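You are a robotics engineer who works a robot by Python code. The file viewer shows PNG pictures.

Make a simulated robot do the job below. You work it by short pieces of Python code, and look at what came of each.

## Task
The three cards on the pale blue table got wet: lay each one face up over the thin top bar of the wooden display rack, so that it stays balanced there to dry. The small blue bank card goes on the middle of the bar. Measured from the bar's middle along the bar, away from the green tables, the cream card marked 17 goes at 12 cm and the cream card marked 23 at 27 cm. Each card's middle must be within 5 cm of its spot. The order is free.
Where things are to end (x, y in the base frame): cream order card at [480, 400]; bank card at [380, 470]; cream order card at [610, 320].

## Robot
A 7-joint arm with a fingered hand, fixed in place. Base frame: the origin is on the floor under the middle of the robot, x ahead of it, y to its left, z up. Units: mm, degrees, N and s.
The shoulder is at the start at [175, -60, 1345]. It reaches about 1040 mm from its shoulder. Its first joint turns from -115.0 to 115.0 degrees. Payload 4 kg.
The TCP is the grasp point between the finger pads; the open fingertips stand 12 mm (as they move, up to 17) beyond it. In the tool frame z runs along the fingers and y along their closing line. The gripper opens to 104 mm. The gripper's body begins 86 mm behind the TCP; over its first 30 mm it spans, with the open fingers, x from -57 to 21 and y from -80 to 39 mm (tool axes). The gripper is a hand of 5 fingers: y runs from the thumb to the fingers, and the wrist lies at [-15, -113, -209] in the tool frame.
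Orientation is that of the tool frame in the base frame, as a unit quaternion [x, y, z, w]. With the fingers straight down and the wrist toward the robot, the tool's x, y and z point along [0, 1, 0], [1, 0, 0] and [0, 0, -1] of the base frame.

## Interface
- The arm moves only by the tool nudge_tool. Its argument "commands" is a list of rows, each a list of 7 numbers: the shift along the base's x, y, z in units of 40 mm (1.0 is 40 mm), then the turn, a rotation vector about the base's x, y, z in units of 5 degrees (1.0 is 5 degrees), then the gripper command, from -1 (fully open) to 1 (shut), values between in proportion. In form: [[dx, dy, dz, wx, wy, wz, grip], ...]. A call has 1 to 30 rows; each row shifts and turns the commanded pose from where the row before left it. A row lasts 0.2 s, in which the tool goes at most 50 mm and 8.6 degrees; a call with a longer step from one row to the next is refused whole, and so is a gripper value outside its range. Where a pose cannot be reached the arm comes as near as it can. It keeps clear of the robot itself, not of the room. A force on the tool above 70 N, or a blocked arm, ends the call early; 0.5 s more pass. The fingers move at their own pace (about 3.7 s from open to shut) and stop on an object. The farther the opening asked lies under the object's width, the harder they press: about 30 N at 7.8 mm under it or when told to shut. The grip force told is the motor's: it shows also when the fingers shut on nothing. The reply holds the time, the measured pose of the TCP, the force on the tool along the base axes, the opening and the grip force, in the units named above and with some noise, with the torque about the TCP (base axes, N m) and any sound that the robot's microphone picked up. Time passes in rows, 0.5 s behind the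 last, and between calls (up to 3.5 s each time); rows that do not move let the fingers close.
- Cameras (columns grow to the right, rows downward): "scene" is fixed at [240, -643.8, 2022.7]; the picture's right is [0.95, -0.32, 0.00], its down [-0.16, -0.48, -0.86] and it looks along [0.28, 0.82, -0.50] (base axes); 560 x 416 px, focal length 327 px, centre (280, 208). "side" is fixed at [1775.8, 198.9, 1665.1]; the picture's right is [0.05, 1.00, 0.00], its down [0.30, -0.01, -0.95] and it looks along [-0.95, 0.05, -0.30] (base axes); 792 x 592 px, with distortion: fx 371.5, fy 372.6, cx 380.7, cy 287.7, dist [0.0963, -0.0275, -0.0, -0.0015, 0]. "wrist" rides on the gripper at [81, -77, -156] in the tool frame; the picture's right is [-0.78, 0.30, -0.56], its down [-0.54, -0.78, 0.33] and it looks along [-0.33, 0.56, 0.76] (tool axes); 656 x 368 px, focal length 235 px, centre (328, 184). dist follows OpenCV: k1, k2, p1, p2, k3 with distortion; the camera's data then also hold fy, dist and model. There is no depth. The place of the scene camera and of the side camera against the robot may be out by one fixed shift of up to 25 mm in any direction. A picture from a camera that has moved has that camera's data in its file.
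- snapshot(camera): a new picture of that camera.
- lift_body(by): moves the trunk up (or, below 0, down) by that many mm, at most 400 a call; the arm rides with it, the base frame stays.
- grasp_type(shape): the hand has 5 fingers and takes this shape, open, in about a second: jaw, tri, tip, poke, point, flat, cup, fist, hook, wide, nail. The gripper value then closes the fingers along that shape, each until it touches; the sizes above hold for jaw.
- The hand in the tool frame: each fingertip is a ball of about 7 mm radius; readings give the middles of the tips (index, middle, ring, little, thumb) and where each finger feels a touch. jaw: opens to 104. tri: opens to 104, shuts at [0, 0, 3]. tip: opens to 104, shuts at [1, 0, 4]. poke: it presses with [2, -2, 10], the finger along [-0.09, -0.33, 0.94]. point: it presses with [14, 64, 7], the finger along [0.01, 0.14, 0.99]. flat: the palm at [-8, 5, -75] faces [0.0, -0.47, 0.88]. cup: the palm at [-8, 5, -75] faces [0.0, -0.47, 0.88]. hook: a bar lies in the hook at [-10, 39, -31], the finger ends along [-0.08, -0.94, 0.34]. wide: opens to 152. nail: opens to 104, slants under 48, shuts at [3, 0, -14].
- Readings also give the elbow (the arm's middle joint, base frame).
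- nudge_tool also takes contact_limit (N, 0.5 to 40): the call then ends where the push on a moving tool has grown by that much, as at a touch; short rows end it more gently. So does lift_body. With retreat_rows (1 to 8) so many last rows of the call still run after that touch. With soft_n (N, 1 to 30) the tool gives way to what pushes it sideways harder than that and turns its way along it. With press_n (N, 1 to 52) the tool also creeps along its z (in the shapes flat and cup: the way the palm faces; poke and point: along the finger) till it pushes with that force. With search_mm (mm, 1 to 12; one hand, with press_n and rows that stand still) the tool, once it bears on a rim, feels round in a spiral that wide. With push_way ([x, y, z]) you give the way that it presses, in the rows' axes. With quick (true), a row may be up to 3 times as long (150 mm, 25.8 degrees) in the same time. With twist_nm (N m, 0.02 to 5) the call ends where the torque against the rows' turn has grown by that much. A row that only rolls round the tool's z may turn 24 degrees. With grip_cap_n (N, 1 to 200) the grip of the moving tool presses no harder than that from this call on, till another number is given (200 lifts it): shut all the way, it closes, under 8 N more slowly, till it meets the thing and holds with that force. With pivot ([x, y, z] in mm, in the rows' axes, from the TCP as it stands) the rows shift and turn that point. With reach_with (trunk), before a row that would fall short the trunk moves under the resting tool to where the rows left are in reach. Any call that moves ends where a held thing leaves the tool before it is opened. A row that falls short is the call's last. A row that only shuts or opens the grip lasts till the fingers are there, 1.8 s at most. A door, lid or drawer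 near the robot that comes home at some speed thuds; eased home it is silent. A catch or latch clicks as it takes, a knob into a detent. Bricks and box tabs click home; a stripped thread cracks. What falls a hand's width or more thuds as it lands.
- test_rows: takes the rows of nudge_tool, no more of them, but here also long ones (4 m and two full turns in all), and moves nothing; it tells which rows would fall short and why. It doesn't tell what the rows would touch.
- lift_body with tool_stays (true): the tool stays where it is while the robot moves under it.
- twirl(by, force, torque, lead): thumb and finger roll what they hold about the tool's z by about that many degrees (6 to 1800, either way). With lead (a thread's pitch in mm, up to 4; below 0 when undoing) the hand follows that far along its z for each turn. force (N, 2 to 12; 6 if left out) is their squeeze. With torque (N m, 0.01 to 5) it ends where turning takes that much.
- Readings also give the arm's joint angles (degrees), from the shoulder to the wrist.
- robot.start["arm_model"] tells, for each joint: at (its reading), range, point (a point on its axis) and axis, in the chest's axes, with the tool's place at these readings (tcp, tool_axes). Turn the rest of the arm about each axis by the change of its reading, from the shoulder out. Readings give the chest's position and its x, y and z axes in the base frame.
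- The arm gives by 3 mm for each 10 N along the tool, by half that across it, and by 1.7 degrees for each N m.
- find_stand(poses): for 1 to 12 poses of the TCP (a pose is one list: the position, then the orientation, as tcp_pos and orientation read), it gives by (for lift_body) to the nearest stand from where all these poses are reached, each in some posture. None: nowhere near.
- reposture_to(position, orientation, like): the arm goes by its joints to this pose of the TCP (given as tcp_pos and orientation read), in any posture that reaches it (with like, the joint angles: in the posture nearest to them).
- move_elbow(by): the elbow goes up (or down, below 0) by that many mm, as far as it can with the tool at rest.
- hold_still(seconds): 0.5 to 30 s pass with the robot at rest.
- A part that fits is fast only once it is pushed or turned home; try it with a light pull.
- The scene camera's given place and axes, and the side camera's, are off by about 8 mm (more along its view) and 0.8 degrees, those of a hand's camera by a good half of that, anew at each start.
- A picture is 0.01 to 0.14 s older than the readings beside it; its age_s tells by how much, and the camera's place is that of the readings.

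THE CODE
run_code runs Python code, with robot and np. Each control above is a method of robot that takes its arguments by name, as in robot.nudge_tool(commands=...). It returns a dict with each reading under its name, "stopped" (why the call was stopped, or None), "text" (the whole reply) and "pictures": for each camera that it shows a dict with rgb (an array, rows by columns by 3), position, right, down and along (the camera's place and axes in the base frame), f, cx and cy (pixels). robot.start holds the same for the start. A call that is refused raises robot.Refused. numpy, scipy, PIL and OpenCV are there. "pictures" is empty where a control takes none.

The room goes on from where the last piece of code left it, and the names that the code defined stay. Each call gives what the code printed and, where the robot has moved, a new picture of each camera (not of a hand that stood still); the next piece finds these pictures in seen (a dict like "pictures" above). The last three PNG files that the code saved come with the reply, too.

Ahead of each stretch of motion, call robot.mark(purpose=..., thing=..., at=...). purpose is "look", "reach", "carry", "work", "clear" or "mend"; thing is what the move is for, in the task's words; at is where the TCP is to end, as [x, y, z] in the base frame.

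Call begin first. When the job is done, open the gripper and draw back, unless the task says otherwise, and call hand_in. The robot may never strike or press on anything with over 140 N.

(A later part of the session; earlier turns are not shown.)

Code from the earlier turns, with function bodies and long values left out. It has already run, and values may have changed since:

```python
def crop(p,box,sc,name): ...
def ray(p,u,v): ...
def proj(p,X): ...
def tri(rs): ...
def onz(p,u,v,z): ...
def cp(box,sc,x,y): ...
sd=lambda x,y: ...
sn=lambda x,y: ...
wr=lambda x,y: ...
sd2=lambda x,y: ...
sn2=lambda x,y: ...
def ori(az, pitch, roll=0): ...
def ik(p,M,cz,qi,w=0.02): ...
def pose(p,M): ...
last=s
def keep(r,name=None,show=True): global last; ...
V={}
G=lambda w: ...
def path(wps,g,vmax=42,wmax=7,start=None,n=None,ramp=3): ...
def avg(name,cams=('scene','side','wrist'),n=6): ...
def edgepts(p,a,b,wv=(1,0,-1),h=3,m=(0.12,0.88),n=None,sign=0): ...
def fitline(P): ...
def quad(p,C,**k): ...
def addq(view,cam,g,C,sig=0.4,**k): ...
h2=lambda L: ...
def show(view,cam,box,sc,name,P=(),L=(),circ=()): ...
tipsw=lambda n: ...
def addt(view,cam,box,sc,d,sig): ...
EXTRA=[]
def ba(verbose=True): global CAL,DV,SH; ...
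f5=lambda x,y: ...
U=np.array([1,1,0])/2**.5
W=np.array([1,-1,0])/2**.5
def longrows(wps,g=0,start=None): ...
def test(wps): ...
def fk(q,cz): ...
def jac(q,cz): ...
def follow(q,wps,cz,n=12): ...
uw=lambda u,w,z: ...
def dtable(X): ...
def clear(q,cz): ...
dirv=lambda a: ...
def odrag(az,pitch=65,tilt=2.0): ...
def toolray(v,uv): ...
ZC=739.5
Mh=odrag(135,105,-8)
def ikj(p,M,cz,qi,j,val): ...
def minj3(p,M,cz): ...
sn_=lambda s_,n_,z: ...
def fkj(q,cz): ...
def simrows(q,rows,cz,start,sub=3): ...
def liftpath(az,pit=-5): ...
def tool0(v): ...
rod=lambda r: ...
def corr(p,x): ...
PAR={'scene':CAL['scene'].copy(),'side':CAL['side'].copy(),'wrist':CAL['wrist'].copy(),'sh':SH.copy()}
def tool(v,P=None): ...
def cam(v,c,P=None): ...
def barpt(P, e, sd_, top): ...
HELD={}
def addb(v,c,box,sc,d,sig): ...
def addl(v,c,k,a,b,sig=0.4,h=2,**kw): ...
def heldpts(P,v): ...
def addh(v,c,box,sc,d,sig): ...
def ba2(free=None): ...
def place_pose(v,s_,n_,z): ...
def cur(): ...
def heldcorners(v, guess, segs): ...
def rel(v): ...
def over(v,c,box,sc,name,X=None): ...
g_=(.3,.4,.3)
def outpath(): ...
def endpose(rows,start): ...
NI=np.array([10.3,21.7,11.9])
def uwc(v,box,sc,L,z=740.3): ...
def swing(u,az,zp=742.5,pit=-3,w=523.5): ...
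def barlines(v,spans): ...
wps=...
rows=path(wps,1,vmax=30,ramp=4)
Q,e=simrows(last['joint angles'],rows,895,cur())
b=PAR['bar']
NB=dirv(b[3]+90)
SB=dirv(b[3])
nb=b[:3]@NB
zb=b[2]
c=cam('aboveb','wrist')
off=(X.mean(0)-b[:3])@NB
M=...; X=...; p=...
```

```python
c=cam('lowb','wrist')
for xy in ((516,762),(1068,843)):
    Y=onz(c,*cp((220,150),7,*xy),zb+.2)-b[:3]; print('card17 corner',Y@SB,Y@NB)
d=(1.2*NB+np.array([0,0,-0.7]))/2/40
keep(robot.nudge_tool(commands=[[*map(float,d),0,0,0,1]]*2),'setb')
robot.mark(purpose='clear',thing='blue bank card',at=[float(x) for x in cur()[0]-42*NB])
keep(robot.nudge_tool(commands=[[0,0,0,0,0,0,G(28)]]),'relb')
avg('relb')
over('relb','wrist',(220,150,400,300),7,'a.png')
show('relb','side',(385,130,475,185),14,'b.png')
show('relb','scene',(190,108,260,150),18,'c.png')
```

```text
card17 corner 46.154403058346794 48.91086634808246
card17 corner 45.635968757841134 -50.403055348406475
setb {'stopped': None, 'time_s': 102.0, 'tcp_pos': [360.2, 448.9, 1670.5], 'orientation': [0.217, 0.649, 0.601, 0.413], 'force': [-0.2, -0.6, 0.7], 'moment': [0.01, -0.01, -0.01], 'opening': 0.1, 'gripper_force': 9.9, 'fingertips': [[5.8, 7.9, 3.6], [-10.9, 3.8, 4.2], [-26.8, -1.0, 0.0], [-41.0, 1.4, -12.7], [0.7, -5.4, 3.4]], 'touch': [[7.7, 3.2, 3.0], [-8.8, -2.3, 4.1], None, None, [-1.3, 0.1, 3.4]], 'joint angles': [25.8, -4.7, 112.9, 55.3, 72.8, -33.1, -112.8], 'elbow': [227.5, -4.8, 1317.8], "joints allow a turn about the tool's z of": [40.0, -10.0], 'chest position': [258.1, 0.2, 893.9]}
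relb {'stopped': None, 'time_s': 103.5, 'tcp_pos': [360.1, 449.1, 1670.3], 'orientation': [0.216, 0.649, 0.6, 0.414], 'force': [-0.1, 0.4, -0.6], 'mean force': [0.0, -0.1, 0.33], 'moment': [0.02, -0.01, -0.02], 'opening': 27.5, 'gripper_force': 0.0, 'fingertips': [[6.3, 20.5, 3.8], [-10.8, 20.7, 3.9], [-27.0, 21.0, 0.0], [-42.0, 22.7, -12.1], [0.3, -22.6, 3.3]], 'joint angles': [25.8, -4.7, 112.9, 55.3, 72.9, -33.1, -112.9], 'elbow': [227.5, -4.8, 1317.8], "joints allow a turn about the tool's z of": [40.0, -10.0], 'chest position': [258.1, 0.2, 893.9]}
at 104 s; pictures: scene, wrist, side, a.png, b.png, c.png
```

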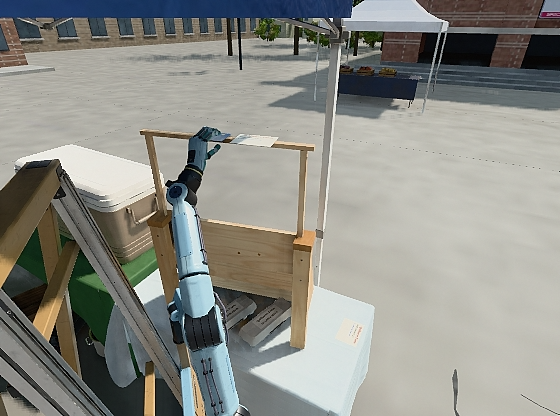

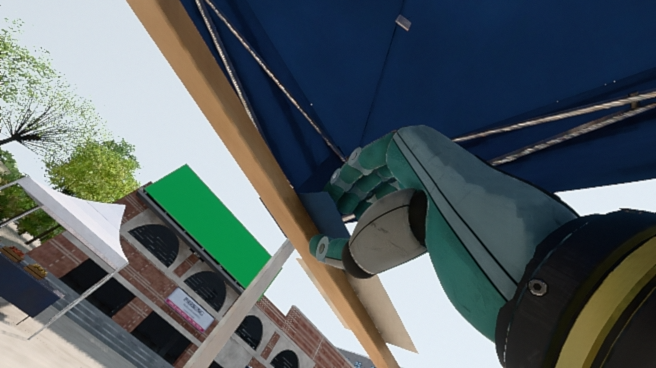

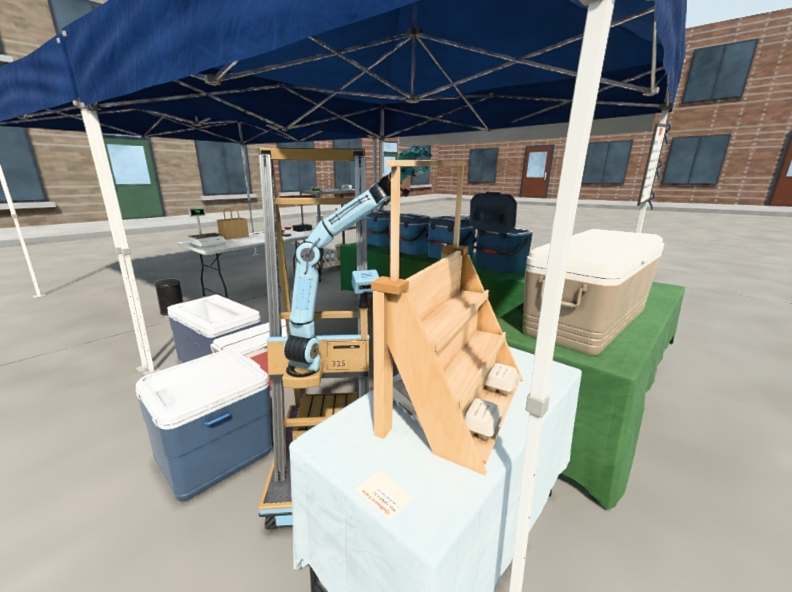

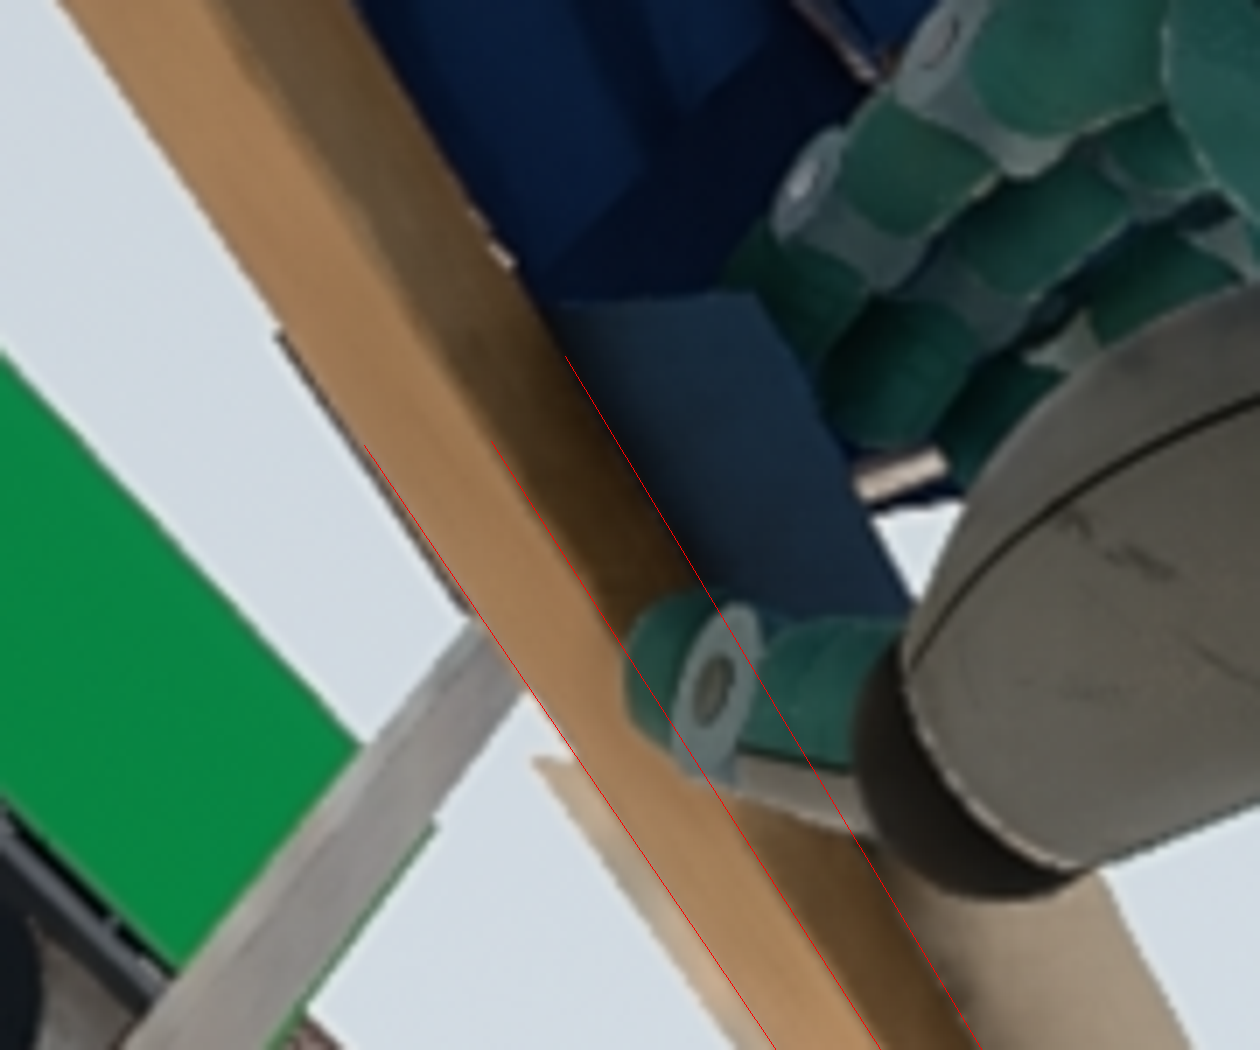

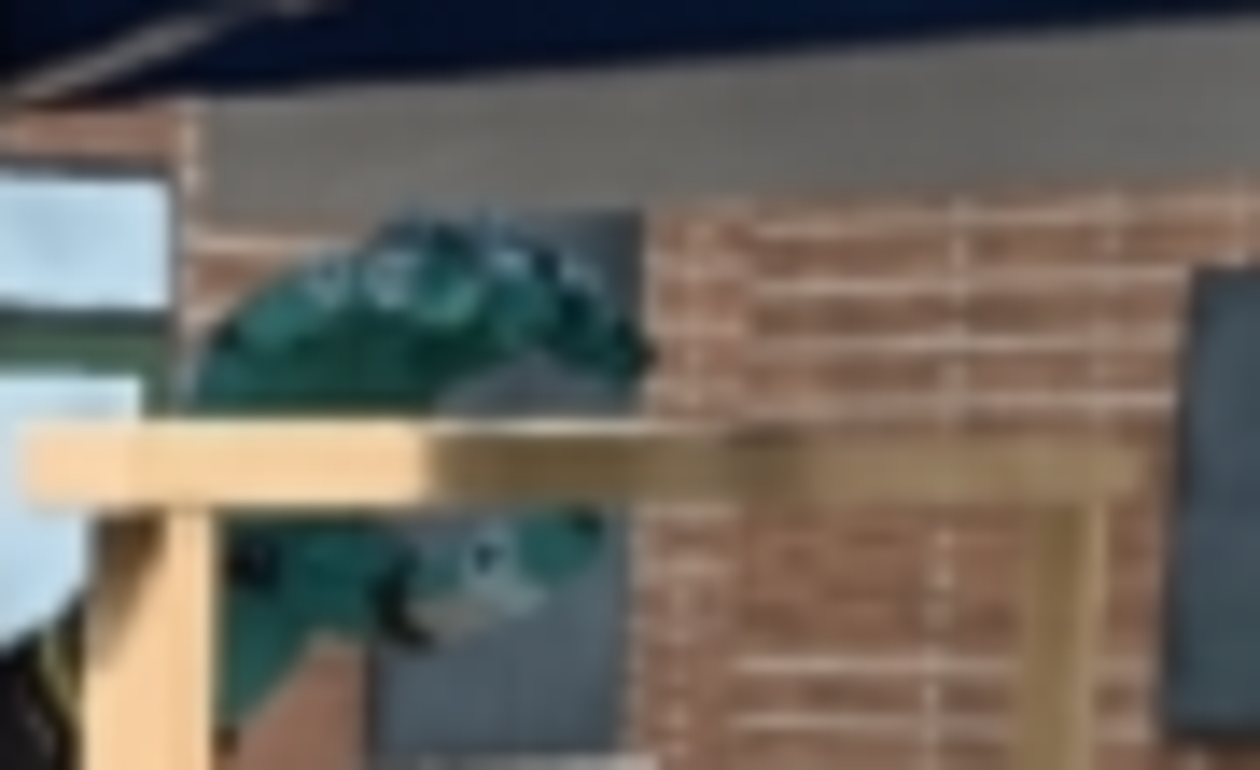

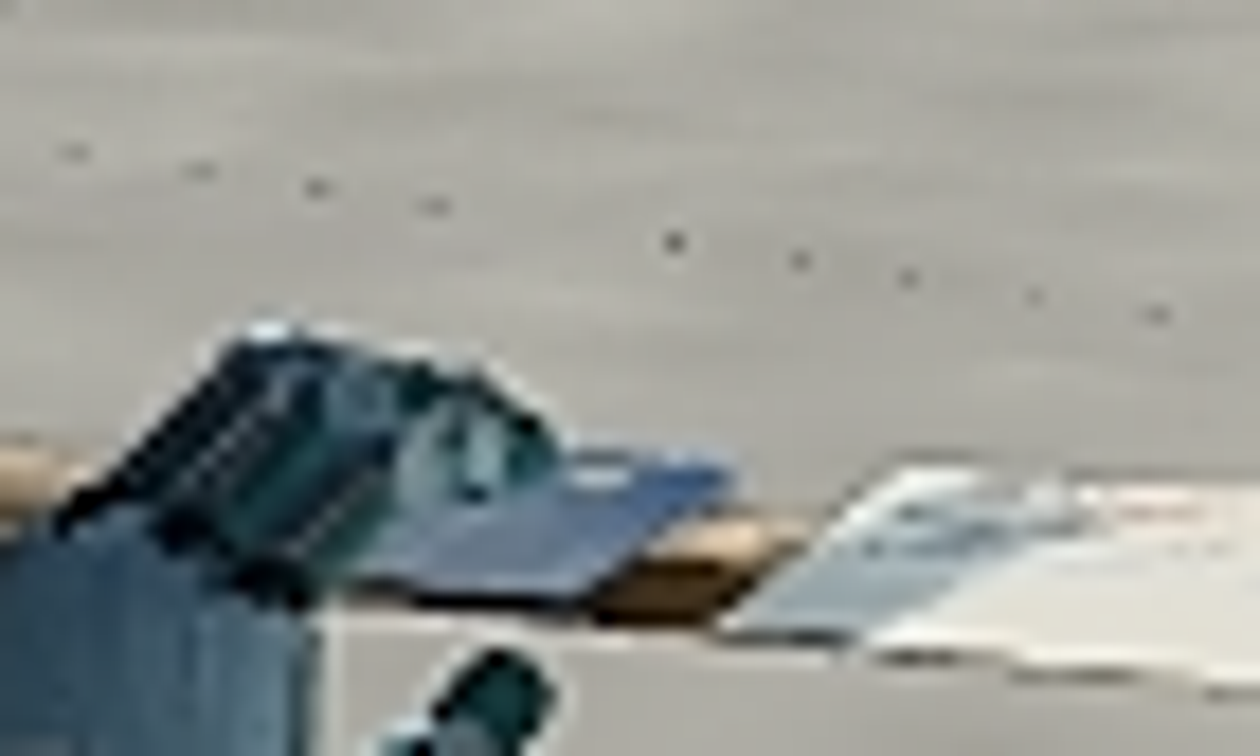

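```python
st=cur();p,M=st
rows=path([(p-26*NB,M),(p-48*NB+10*SB-[0,0,1],M)],G(28),vmax=11,ramp=2)[:-1]
wps=[(sn_(170,518,1668),ori(36,0,-13)),(sn_(320,512,1650),ori(38,0,-9)),(sn_(510,485,1580),ori(42,2,-6)),((785,85,1360),ori(60,5,-4))]
rows+=path(wps,G(28),vmax=42,ramp=3,start=endpose(rows,st))
print(len(rows),robot.test_rows(commands=rows)['text'][:200])
Q,e=simrows(last['joint angles'],rows,895,st); print(Q[::2],e)
print([(round(endpose(rows[:i],st)[0]@SB),round(endpose(rows[:i],st)[0]@NB)) for i in range(1,14)])
hB=uw(814.5,382.5,ZC+6)-Mh@NI
w2=[((840,140,1130),odrag(95,50,-2)),(hB+[0,0,140]+20*W-15*U,odrag(130,98,-7)),(hB+[0,0,2],Mh)]
rows2=path(w2,G(28),wmax=7.5,start=endpose(rows,st)); Q2,e=simrows(Q[-1],rows2,895,endpose(rows,st)); print(len(rows2));print(Q2[::2],Q2[-1],e,fk(Q2[-1],895)[2][3:6])
for az in (90,95,100):
    u=772
    w=[(hB+58*W,Mh),(uw(u+15,543,792),ori(az+15,58)),(uw(u-25,565,760),ori(az,18)),(uw(u-22,558,742),ori(az,-3,-2)),(uw(u,527,742),ori(az,-3,-2))]
    qs=follow(Q2[-1],w,895,6); print(az,[clear(q,895) for q in qs],qs[-1],fk(qs[-1],895)[2][3])
```

```text
24 every row is in reach
fingertips at the last pose, as now bent (base frame): [[782.0, 94.0, 1381.0], [797.0, 86.0, 1382.0], [809.0, 75.0, 1383.0], [816.0, 57.0, 1387.0], [787.0, 86.0, 1338.0]]
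[[  23.5   -3.1  113.6   56.4   70.4  -34.8 -113.3]
 [  17.3    2.1  118.5   59.    63.6  -41.3 -117.2]
 [  14.7    7.4  126.    62.1   57.6  -47.1 -121.2]
 [  15.4   13.4  132.5   64.8   54.4  -50.6 -124.8]
 [  19.    22.9  141.5   69.    51.8  -53.2 -129.3]
 [  22.7   32.2  146.5   73.8   49.2  -51.3 -130.4]
 [  40.3   35.4  147.    77.3   55.5  -39.  -123. ]
 [  44.1   42.9  146.9   80.    58.5  -33.3 -126.1]
 [  46.    51.   145.5   83.2   60.9  -28.3 -129.7]
 [  47.9   59.9  141.9   88.    69.9  -18.8 -137.1]
 [  51.5   66.8  136.    94.    81.6   -8.7 -146.8]
 [  48.7   77.   136.    98.9   97.5   -9.5 -168.4]] 0.031104942172602307
[(58, 567), (57, 557), (59, 547), (62, 537), (67, 528), (80, 527), (108, 524), (150, 520), (191, 517), (233, 516), (274, 515), (315, 512), (356, 508)]
21
[[  38.1   87.5  147.    99.9   89.8  -25.7 -172. ]
 [  37.3   90.   147.   102.2   91.9  -34.5 -172. ]
 [  34.9   92.3  147.   103.1   94.5  -46.  -172. ]
 [  31.1   93.9  147.   102.1   97.2  -58.3 -172. ]
 [  26.1   95.2  147.   100.4   98.7  -71.1 -172. ]
 [  19.9   96.5  147.   101.8   94.7  -82.7 -172. ]
 [  12.3   97.9  147.   102.3   91.4  -95.  -172. ]
 [   4.5  100.   147.   102.2   90.1 -108.2 -172. ]
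 [ 112.   -18.   -37.3  147.   117.3  115.  -150.7]
 [ 112.   -18.   147.     2.   164.   115.    21.6]
 [ 112.   -18.   147.     2.   164.   115.    21. ]] [112. -18. 147.   2. 164. 115.  21.] 1108.9281733804692 [[ 337.7   83.9 1288.4]
 [ 322.9   99.7 1413.4]
 [ 359.3  177.8 1654.1]]
90 [164, 124, 94, 49, 27] [ 185.6 -127.7  153.5  -36.3  151.3   86.4 -101. ] [ 567.6 -107.6  608.1]
95 [164, 121, 93, 47, 27] [ 184.2 -124.5  153.   -30.2  152.1   92.5  -99.4] [ 584.4 -101.6  626.5]
100 [164, 124, 89, 42, 23] [ 182.4 -120.9  152.9  -23.   152.7   99.1  -98.1] [601.7 -91.8 647.5]
at 104 s; pictures: scene, wrist, side
```

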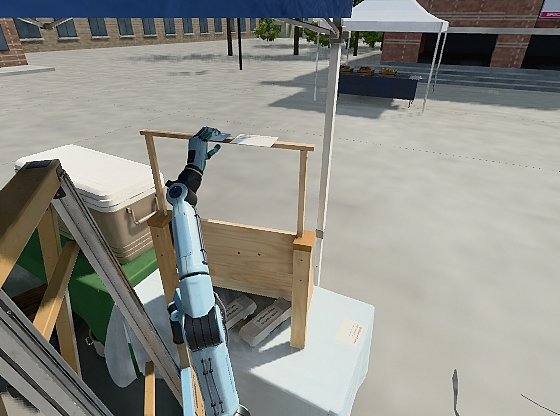

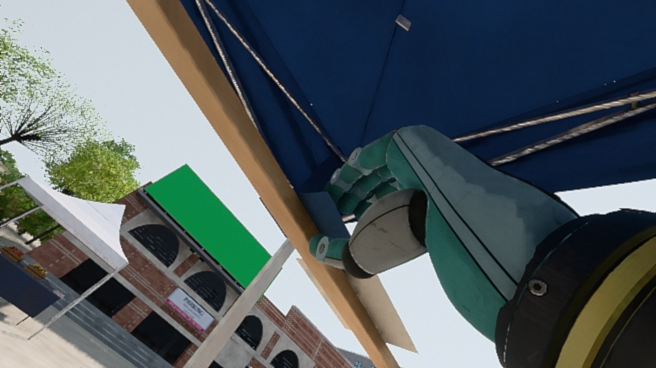

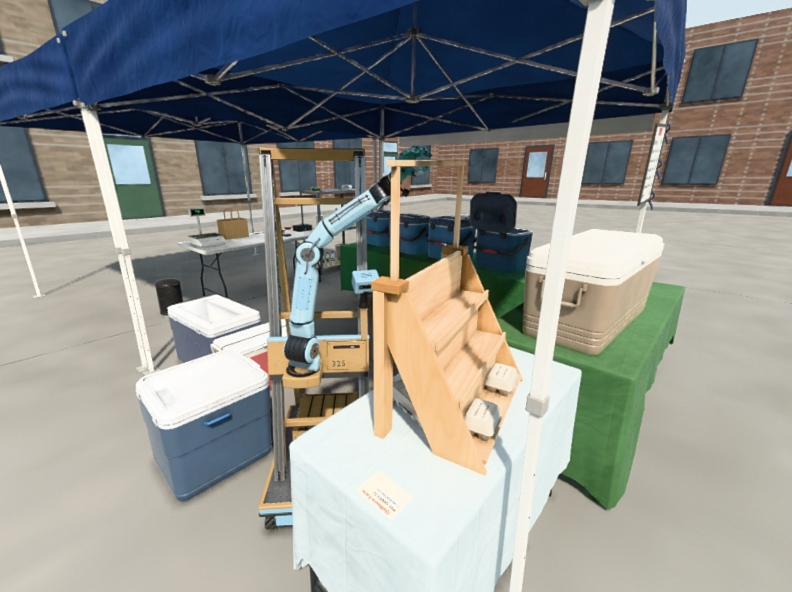

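```python
first=[(p-26*NB,M),(p-48*NB+10*SB-[0,0,1],M)]
r0=path(first,G(28),vmax=11,ramp=2)[:-1]
def downrows(a3,p3,a4,p4):
    wps=[(sn_(170,518,1668),ori(36,0,-13)),(sn_(320,512,1650),ori(38,0,-9)),(sn_(510,485,1580),ori(a3,p3,-4)),((785,85,1360),ori(a4,p4,0))]
    rows=r0+path(wps,G(28),vmax=42,ramp=3,start=endpose(r0,st))
    w2=[((840,140,1130),odrag(95,62,-2)),(hB+[0,0,140]+20*W-15*U,odrag(130,98,-7)),(hB+[0,0,2],Mh)]
    return wps,w2,rows,path(w2,G(28),wmax=7.5,start=endpose(rows,st))
for a3,p3 in ((42,0),(42,10),(48,8),(42,18)):
  for a4,p4 in ((59,5),(52,15),(60,20),(60,32),(70,28),(52,32)):
    wps,w2,rows,rows2=downrows(a3,p3,a4,p4)
    Q,e=simrows(last['joint angles'],rows+rows2,895,st)
    i=np.argmax(Q[:,5]>0)
    print(a3,p3,a4,p4,len(rows),len(rows2),Q[len(rows)-1],Q[-1],'len',np.abs(np.diff(Q,axis=0)).sum().round(),'maxstep',np.abs(np.diff(Q,axis=0)).max().round(),'J7min',Q[:,6].min().round(),round(e,1),robot.test_rows(commands=longrows(first+wps+w2))['text'][:22].replace('\n',' '))
```

```text
42 0 59 5 24 21 [  52.1   75.4  132.5  101.7   67.5   -6.2 -132.6] [ -2.9  58.8  47.6  67.  -17.9  63.4 -97.1] len 910.0 maxstep 14.0 J7min -133.0 0.0 every row is in reach 
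42 0 52 15 24 21 [  54.8   69.9  134.4  100.9   79.3  -18.  -141.3] [ -57.6   78.5  -87.    67.3   97.6  105.  -143.2] len 3439.0 maxstep 230.0 J7min -172.0 1094.1 every row is in reach 
42 0 60 20 24 20 [  46.2   75.2  141.6   93.6  104.5  -31.2 -171.3] [ 112.    17.5 -147.   147.   164.   -52.9 -172. ] len 3441.0 maxstep 344.0 J7min -172.0 755.4 every row is in reach 
42 0 60 32 24 18 [  41.1   72.5  147.    86.8  103.4  -50.1 -172. ] [ 112.    -9.5 -147.   147.   108.8  -44.5 -172. ] len 2770.0 maxstep 344.0 J7min -172.0 746.2 every row is in reach 
42 0 70 28 25 18 [  40.3   76.2  147.    89.6  106.8  -44.6 -172. ] [112.  -18.  133.9 127.8  85.3  33.7 172. ] len 3222.0 maxstep 294.0 J7min -172.0 744.1 every row is in reach 
42 0 52 32 24 19 [  49.9   66.1  140.    90.2  103.1  -41.2 -164.6] [ 112.    17.5 -147.   147.   164.   -52.9 -172. ] len 2855.0 maxstep 328.0 J7min -172.0 748.3 every row is in reach 
42 10 59 5 24 21 [  46.3   81.   138.6  101.7   76.2  -14.6 -147.8] [ 112.   -18.   147.   114.4   33.6   32.  -123.3] len 1411.0 maxstep 162.0 J7min -172.0 345.6 every row is in reach 
42 10 52 15 24 21 [  49.6   74.5  139.2  100.9   77.6  -25.4 -145.4] [ -57.6   78.5  -87.    67.3   97.6  105.  -143.2] len 3395.0 maxstep 230.0 J7min -172.0 1094.1 every row is in reach 
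42 10 60 20 24 20 [  42.9   77.6  145.1   93.6   99.3  -35.6 -169.6] [ 112.    17.5 -147.   147.   164.   -52.9 -172. ] len 3382.0 maxstep 344.0 J7min -172.0 755.4 every row is in reach 
42 10 60 32 24 18 [  41.1   72.5  147.    86.8  103.4  -50.1 -172. ] [ 112.    -9.5 -147.   147.   108.8  -44.5 -172. ] len 2724.0 maxstep 344.0 J7min -172.0 746.2 every row is in reach 
42 10 70 28 24 18 [  40.3   76.2  147.    89.6  106.8  -44.6 -172. ] [112.  -18.  133.9 127.8  85.3  33.7 172. ] len 3175.0 maxstep 294.0 J7min -172.0 744.1 every row is in reach 
42 10 52 32 24 19 [  47.    68.3  142.6   90.2   98.9  -45.  -163.6] [ 112.    17.5 -147.   147.   164.   -52.9 -172. ] len 2811.0 maxstep 328.0 J7min -172.0 748.3 every row is in reach 
48 8 59 5 24 21 [  45.3   81.8  139.7  101.7   76.4  -16.  -149.1] [ 112.   -18.   147.   114.4   33.6   32.  -123.3] len 1410.0 maxstep 162.0 J7min -172.0 345.6 every row is in reach 
48 8 52 15 24 21 [  49.7   74.5  139.2  100.9   77.6  -25.4 -145.4] [ -57.6   78.5  -87.    67.3   97.6  105.  -143.2] len 3412.0 maxstep 230.0 J7min -172.0 1094.1 every row is in reach 
48 8 60 20 24 20 [  43.1   77.4  144.8   93.6   99.6  -35.3 -169.7] [ 112.    17.5 -147.   147.   164.   -52.9 -172. ] len 3388.0 maxstep 344.0 J7min -172.0 755.4 every row is in reach 
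48 8 60 32 24 18 [  41.1   72.5  147.    86.8  103.4  -50.1 -172. ] [ 112.    -9.5 -147.   147.   108.8  -44.5 -172. ] len 2728.0 maxstep 344.0 J7min -172.0 746.2 every row is in reach 
48 8 70 28 24 18 [  40.3   76.2  147.    89.6  106.8  -44.6 -172. ] [112.  -18.  133.9 127.8  85.3  33.7 172. ] len 3179.0 maxstep 294.0 J7min -172.0 744.1 every row is in reach 
48 8 52 32 24 19 [  47.3   68.   142.3   90.2   99.4  -44.5 -163.7] [ 112.    17.5 -147.   147.   164.   -52.9 -172. ] len 2821.0 maxstep 328.0 J7min -172.0 748.3 every row is in reach 
42 18 59 5 24 21 [  44.9   82.2  140.1  101.7   76.5  -16.6 -149.6] [ 112.   -18.   147.   114.4   33.6   32.  -123.3] len 1452.0 maxstep 162.0 J7min -172.0 345.6 would fall short: row 
42 18 52 15 24 21 [  49.2   74.9  139.6  100.9   77.4  -26.  -145.7] [ -57.6   78.5  -87.    67.3   97.6  105.  -143.2] len 3449.0 maxstep 230.0 J7min -172.0 1094.1 would fall short: row 
42 18 60 20 24 20 [  42.7   77.7  145.3   93.6   99.   -35.9 -169.6] [ 112.    17.5 -147.   147.   164.   -52.9 -172. ] len 3396.0 maxstep 344.0 J7min -172.0 755.4 would fall short: row 
42 18 60 32 24 18 [  41.1   72.5  147.    86.8  103.4  -50.1 -172. ] [ 112.    -9.5 -147.   147.   108.8  -44.5 -172. ] len 2725.0 maxstep 344.0 J7min -172.0 746.2 would fall short: row 
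42 18 70 28 24 18 [  40.3   76.2  147.    89.6  106.8  -44.6 -172. ] [112.  -18.  133.9 127.8  85.3  33.7 172. ] len 3176.0 maxstep 294.0 J7min -172.0 744.1 would fall short: row 
42 18 52 32 24 19 [  46.8   68.4  142.8   90.2   98.7  -45.2 -163.5] [ 112.    17.5 -147.   147.   164.   -52.9 -172. ] len 2816.0 maxstep 328.0 J7min -172.0 748.3 would fall short: row
at 104 s; pictures: scene, wrist, side
```

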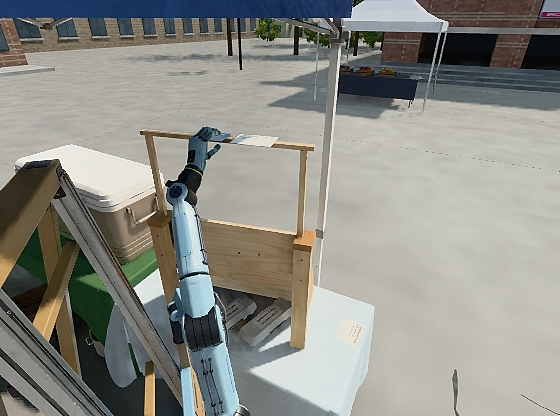

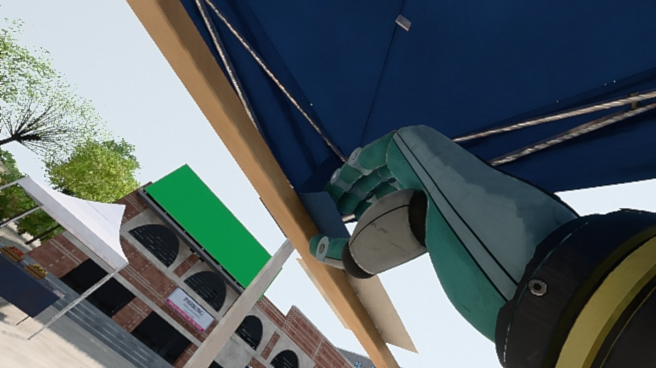

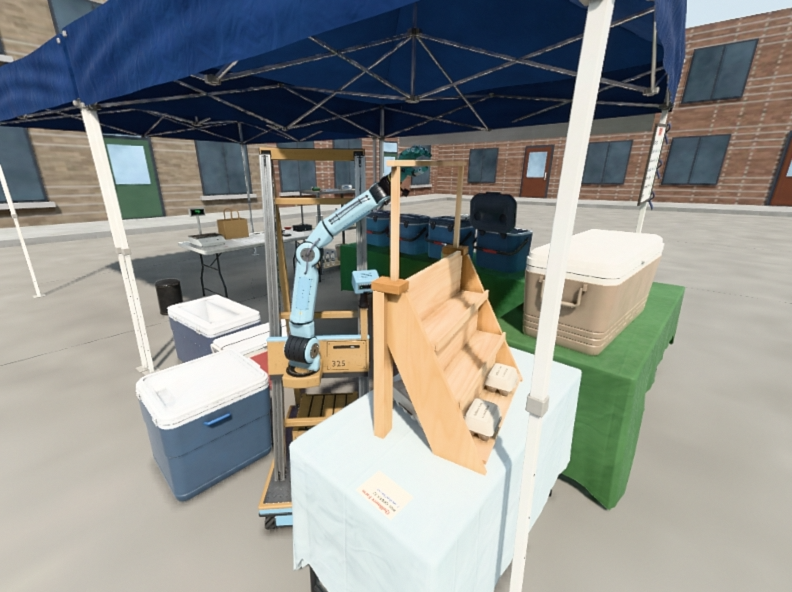

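```python
def downrows(a4,p4,z4,p5):
    wps=[(sn_(170,518,1668),ori(36,0,-13)),(sn_(320,512,1650),ori(38,0,-7)),(sn_(510,485,1580),ori(42,0,-2)),((785,85,z4),ori(a4,p4,0))]
    rows=r0+path(wps,G(28),vmax=42,ramp=3,start=endpose(r0,st))
    w2=[((835,135,1090),odrag(92,p5,-2)),(hB+[0,0,130]+20*W-15*U,odrag(128,95,-7)),(hB+[0,0,2],Mh)]
    return wps,w2,rows,path(w2,G(28),wmax=7.5,start=endpose(rows,st))
for a4,p4,z4,p5 in ((59,0,1360,45),(59,0,1300,45),(55,0,1300,45),(63,0,1300,45),(59,-4,1300,45),(59,4,1300,45),(62,2,1260,40)):
    wps,w2,rows,rows2=downrows(a4,p4,z4,p5)
    Q,e=simrows(last['joint angles'],rows+rows2,895,st)
    print(a4,p4,z4,p5,len(rows),len(rows2),Q[len(rows)-1],Q[-1],'len',np.abs(np.diff(Q,axis=0)).sum().round(),'maxstep',np.abs(np.diff(Q,axis=0)).max().round(),'J7min',Q[:,6].min().round(),round(e,1),robot.test_rows(commands=rows)['text'][:22].replace('\n',' '))
print(fk(Q[-1],895)[2][3:6])
def dleg(q,cz):
    ps=fk(q,cz)[2]; L=[ps[1],ps[3],ps[4],ps[5],ps[6]]
    return round(min(np.linalg.norm((a+(b-a)*t)[:2]-[655,250]) for a,b in zip(L[:-1],L[1:]) for t in np.linspace(0,1,20)))
print([dleg(q,895) for q in Q])
for az in (90,95,100):
    u=772
    w=[(hB+58*W,Mh),(uw(u+15,543,792),ori(az+15,58)),(uw(u-25,565,760),ori(az,18)),(uw(u-22,558,742),ori(az,-3,-2)),(uw(u,527,742),ori(az,-3,-2))]
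    qs=follow(Q[-1],w,895,6); print(az,[clear(q,895) for q in qs],qs[-1],fk(qs[-1],895)[2][3])
```

```text
59 0 1360 45 24 21 [  46.3   82.2  136.8  103.5   51.8   -9.9 -124.8] [ -2.8  58.9  47.9  67.  -18.1  63.5 -97. ] len 824.0 maxstep 14.0 J7min -129.0 0.0 every row is in reach 
59 0 1300 45 26 21 [  45.8   90.5  136.3  110.4   45.4  -11.6 -124.4] [ -2.4  59.3  48.9  67.  -19.1  63.7 -96.4] len 852.0 maxstep 14.0 J7min -129.0 0.0 every row is in reach 
55 0 1300 45 26 21 [  44.2   91.9  138.4  112.5   39.2  -17.7 -122.1] [ -2.4  59.3  48.8  67.  -19.1  63.7 -96.4] len 868.0 maxstep 15.0 J7min -129.0 0.0 every row is in reach 
63 0 1300 45 26 20 [  48.1   88.1  132.9  108.2   52.    -4.4 -126.3] [ -2.4  59.2  48.8  67.  -19.1  63.7 -96.4] len 838.0 maxstep 12.0 J7min -129.0 0.0 every row is in reach 
59 -4 1300 45 26 21 [  42.1   94.8  138.7  111.3   38.5  -12.4 -122.5] [ -1.8  59.9  50.5  67.  -20.8  64.  -95.4] len 866.0 maxstep 13.0 J7min -129.0 0.0 every row is in reach 
59 4 1300 45 26 20 [  49.6   85.8  133.6  109.3   53.3  -10.1 -127. ] [ -3.1  58.6  47.2  67.  -17.4  63.4 -97.4] len 851.0 maxstep 14.0 J7min -129.0 0.0 every row is in reach 
62 2 1260 40 27 20 [  49.5   91.5  131.4  112.2   50.3   -6.  -127.1] [ -2.5  59.2  48.6  67.  -18.9  63.6 -96.6] len 848.0 maxstep 13.0 J7min -129.0 0.0 every row is in reach 
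[[ 632.8  -12.6 1090.4]
 [ 733.8   63.3 1079.5]
 [ 891.5  246.9  997.1]]
[404, 409, 412, 413, 413, 403, 383, 354, 325, 296, 269, 246, 230, 222, 222, 228, 239, 250, 261, 273, 284, 293, 302, 308, 314, 316, 317, 321, 327, 335, 340, 343, 344, 343, 338, 328, 315, 301, 287, 274, 263, 241, 216, 203, 192, 185, 181]
90 [192, 221, 188, 153, 135] [  27.6  113.2   86.2   59.2   30.1   75.9 -126.1] [ 619.8 -204.3  726.2]
95 [192, 225, 197, 139, 122] [  24.2  111.5   84.5   53.1   31.3   82.6 -122. ] [ 632. -184.  737.]
100 [192, 208, 183, 117, 103] [  20.2  110.3   83.6   45.9   32.2   89.4 -117.5] [ 642.5 -158.6  744.4]
at 104 s; pictures: scene, wrist, side
```

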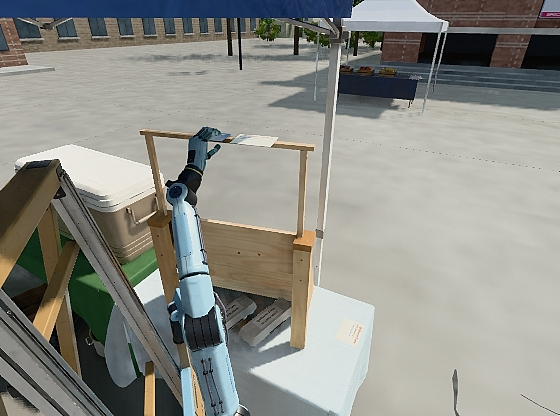

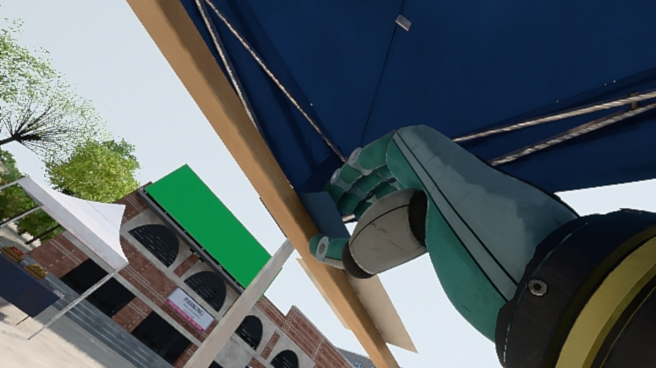

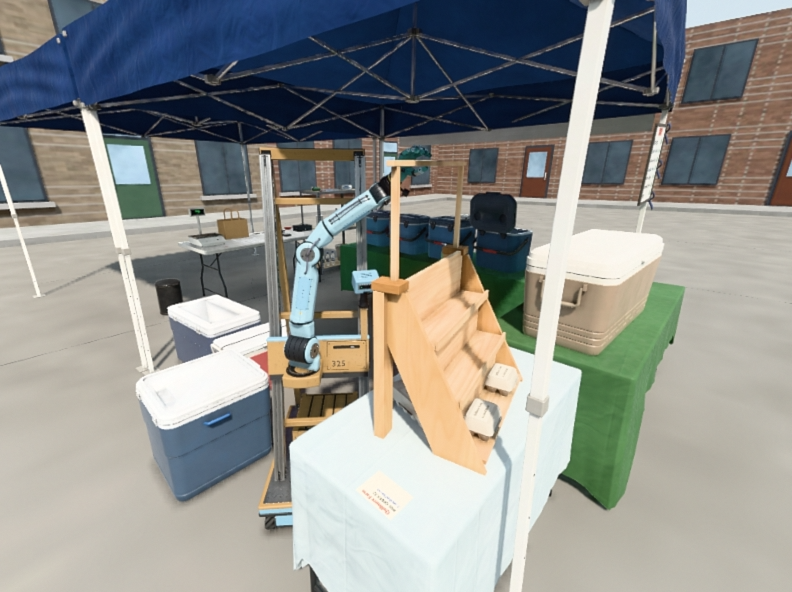

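```python
wps,w2,rows,rows2=downrows(61,0,1300,45)
assert 'every row' in robot.test_rows(commands=rows)['text']
keep(robot.nudge_tool(commands=rows),'downb')
show('downb','scene',(195,112,322,162),10,'c.png')
if not last['stopped']:
    rows2=path(w2,G(28),wmax=7.5)
    t=robot.test_rows(commands=rows2)['text']; print(len(rows2),t[:100])
    Q2,e=simrows(last['joint angles'],rows2,895,cur()); print(Q2[-1],e)
    if 'every row' in t and abs(Q2[-1][4])<50 and e<1:
        robot.mark(purpose='reach',thing='cream card marked 23',at=[float(x) for x in hB-[0,0,6]])
        keep(robot.nudge_tool(commands=rows2),'overB')
        avg('overB',('wrist',))
        crop(V['overB']['pics']['wrist'],(130,110,450,368),4,'a.png')
```

```text
downb {'stopped': None, 'time_s': 110.0, 'tcp_pos': [784.2, 86.3, 1303.0], 'orientation': [0.177, 0.684, 0.686, 0.176], 'force': [-0.3, 0.5, 0.1], 'moment': [0.02, 0.02, 0.01], 'opening': 27.5, 'gripper_force': 0.0, 'fingertips': [[6.3, 20.5, 3.8], [-10.8, 20.7, 3.9], [-27.0, 21.0, 0.0], [-42.0, 22.7, -12.1], [0.3, -22.6, 3.3]], 'joint angles': [47.1, 88.5, 134.6, 109.2, 44.4, -8.0, -120.3], 'elbow': [567.6, -349.8, 930.3], "joints allow a turn about the tool's z of": [360.0, -170.0], 'chest position': [258.9, -0.6, 893.9]}
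21 every row is in reach
fingertips at the last pose, as now bent (base frame): [[848.0, 309.0, 754.0],
[ -1.9  59.8  50.3  67.  -20.6  63.9 -95.6] 0.0010729539669330152
overB {'stopped': None, 'time_s': 114.7, 'tcp_pos': [865.1, 298.8, 766.5], 'orientation': [-0.37, 0.917, -0.095, 0.113], 'force': [-0.2, 0.0, 0.1], 'moment': [-0.01, -0.04, 0.01], 'opening': 27.5, 'gripper_force': 0.1, 'fingertips': [[6.3, 20.5, 3.8], [-10.8, 20.7, 3.9], [-27.0, 21.0, 0.0], [-42.0, 22.7, -12.1], [0.3, -22.6, 3.3]], 'joint angles': [-2.1, 59.6, 50.5, 66.8, -21.0, 64.3, -94.9], 'elbow': [636.7, -15.8, 1084.9], "joints allow a turn about the tool's z of": [290.0, -90.0], 'chest position': [259.3, 1.0, 892.9]}
at 115 s; pictures: scene, wrist, side, c.png, a.png
```

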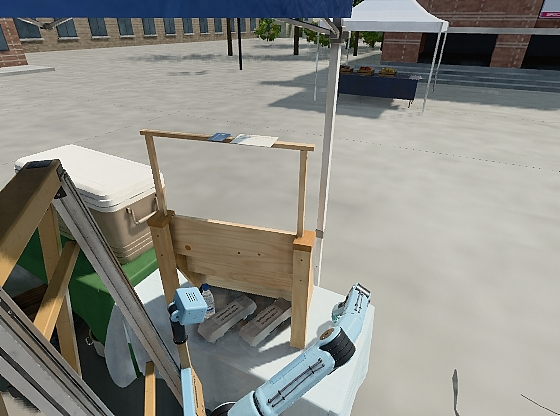

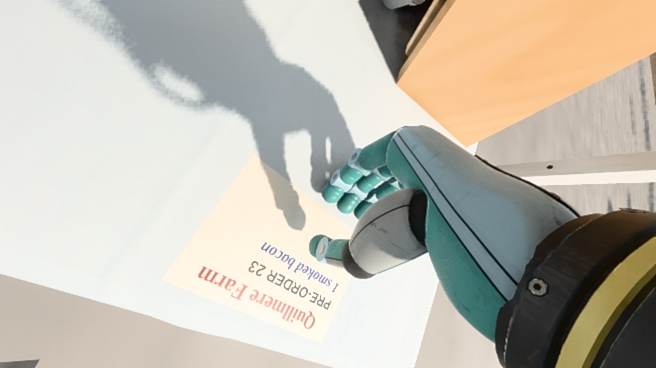

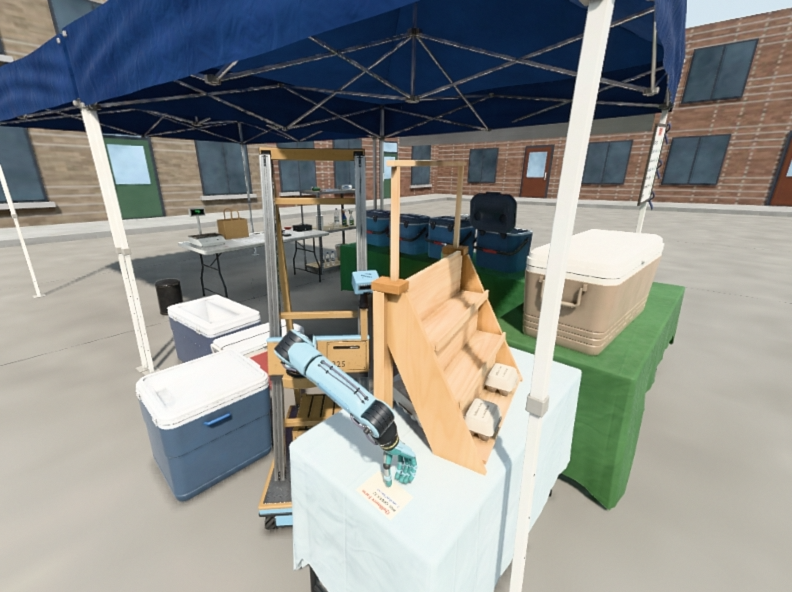

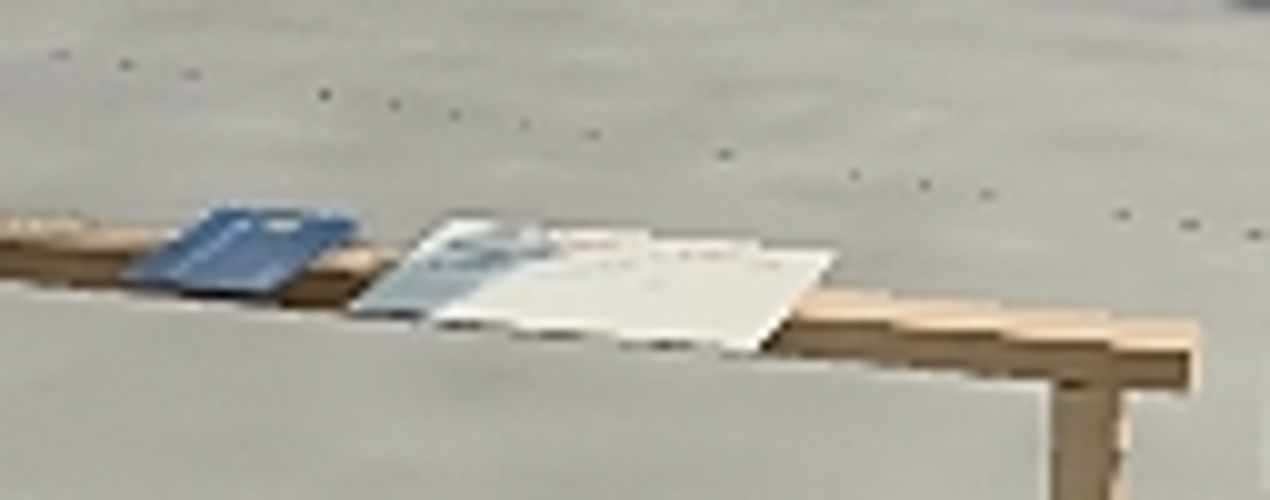

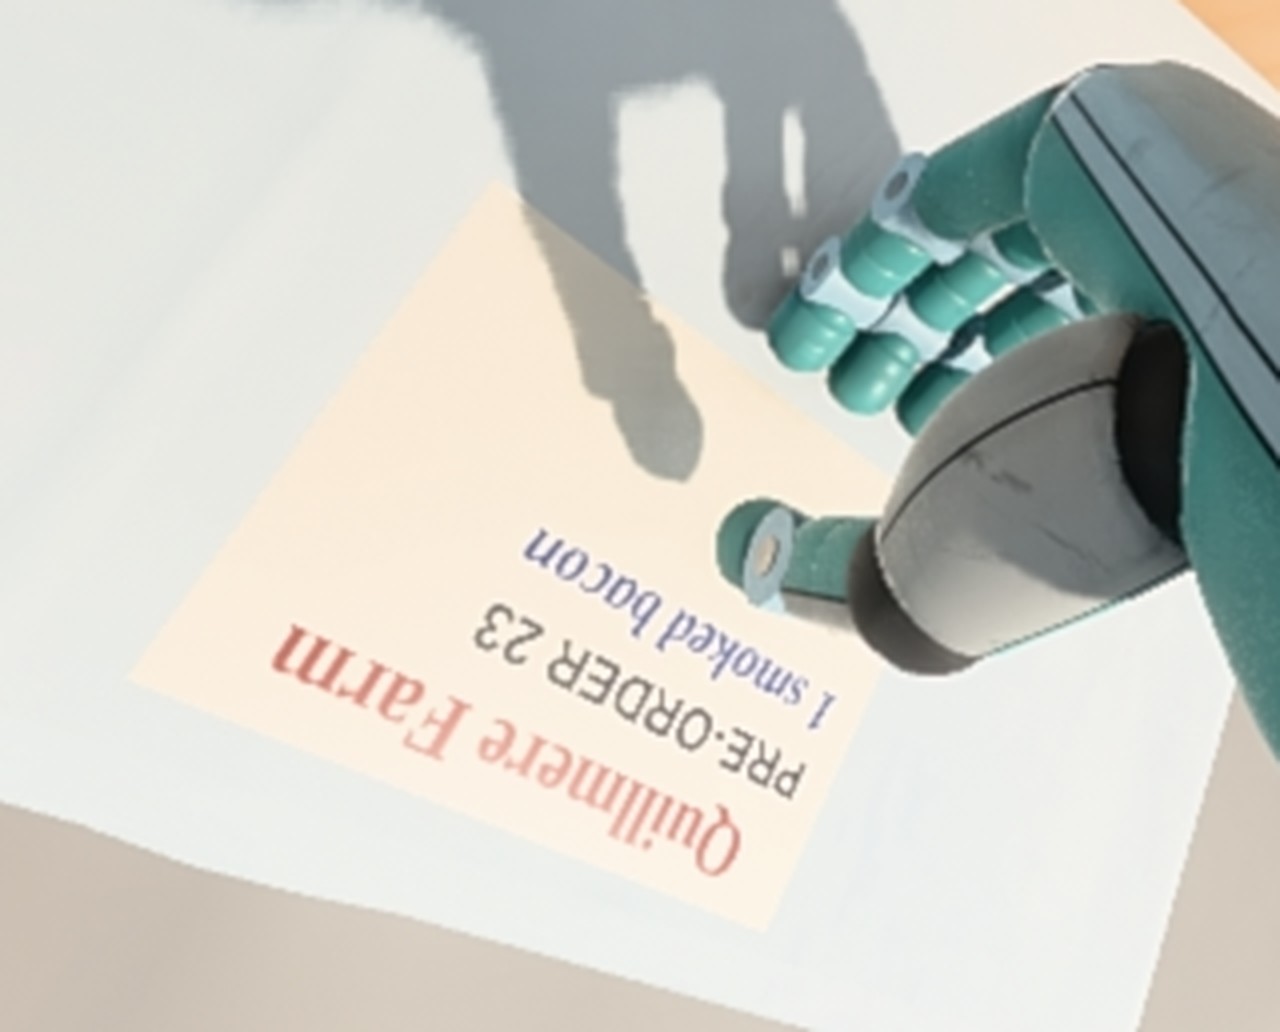

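```python
XB=uwc('overB',(130,110),4,[(494,177),(767,935),(127,679),(880,468)]); cB=XB[:2].mean(0); print(XB,cB)
p,M=tool('overB'); N=p+M@NI; print('nail',N@U,N@W,N[2])
du=cB[0]-3.5-N@U; dw=cB[1]-50-6-N@W; print(du,dw)
assert abs(du)<5 and abs(dw)<6
d=du*U+dw*W
rows=[[d[0]/120,d[1]/120,-2/40,0,0,0,G(28)]]*3+[[0,0,-1.2/40,0,0,0,G(28)]]*7
keep(robot.nudge_tool(commands=rows,contact_limit=2.5),'hookB')
if last['stopped']:
    p,M=cur(); dW=492-cB[1]+6
    robot.mark(purpose='work',thing='cream card marked 23',at=[float(x) for x in p+dW*W])
    keep(robot.nudge_tool(commands=path([(p+dW*W,M)],G(28),vmax=3.5,ramp=2),press_n=2.5,push_way=[0,0,-1]),'pushB')
    avg('pushB',('wrist',))
    crop(V['pushB']['pics']['wrist'],(130,110,450,368),4,'a.png')
```

```text
[[749.9 386.7]
 [887.6 492.2]
 [746.8 487. ]
 [863.2 390.3]] [818.7 439.4]
nail 815.3069821160166 382.8952465034611 747.130099219153
-0.05742154334814131 0.5511422296859223
hookB {'stopped': "stopped in row 6: the force on the tool changed by as much as was asked; the commanded pose now lies on the row's line, as far along as the tool got", 'time_s': 116.4, 'tcp_pos': [865.3, 299.7, 758.8], 'orientation': [-0.37, 0.917, -0.095, 0.112], 'force': [0.3, -0.8, 0.9], 'moment': [0.02, 0.03, -0.01], 'opening': 26.7, 'gripper_force': 0.0, 'fingertips': [[5.3, 19.9, 4.6], [-10.8, 20.7, 3.9], [-27.0, 21.0, 0.0], [-42.0, 22.7, -12.1], [0.3, -22.6, 3.3]], 'touch': [[8.8, 21.2, 11.7], None, None, None, None], 'joint angles': [-2.0, 60.1, 50.3, 67.2, -21.1, 63.6, -95.1], 'elbow': [636.7, -14.0, 1083.8], "joints allow a turn about the tool's z of": [290.0, -100.0], 'chest position': [259.2, 0.9, 892.9], 'stopped in row 6': "the force on the tool changed by as much as was asked; the commanded pose now lies on the row's line, as far along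 as the tool got"}
pushB {'stopped': None, 'time_s': 120.4, 'tcp_pos': [904.7, 257.4, 759.1], 'orientation': [-0.368, 0.918, -0.094, 0.112], 'force': [-0.4, 0.4, 3.8], 'moment': [0.03, 0.04, 0.0], 'opening': 27.3, 'gripper_force': 0.0, 'fingertips': [[6.3, 20.1, 4.5], [-10.8, 20.7, 3.9], [-27.0, 21.0, 0.0], [-42.0, 22.7, -12.1], [0.3, -22.6, 3.3]], 'touch': [[10.2, 21.0, 11.5], None, None, None, None], 'joint angles': [0.0, 62.6, 50.0, 60.7, -21.1, 68.5, -100.1], 'elbow': [646.1, -30.2, 1066.8], "joints allow a turn about the tool's z of": [290.0, -80.0], 'chest position': [259.2, 0.9, 892.9]}
at 120 s; pictures: scene, wrist, side, a.png
```

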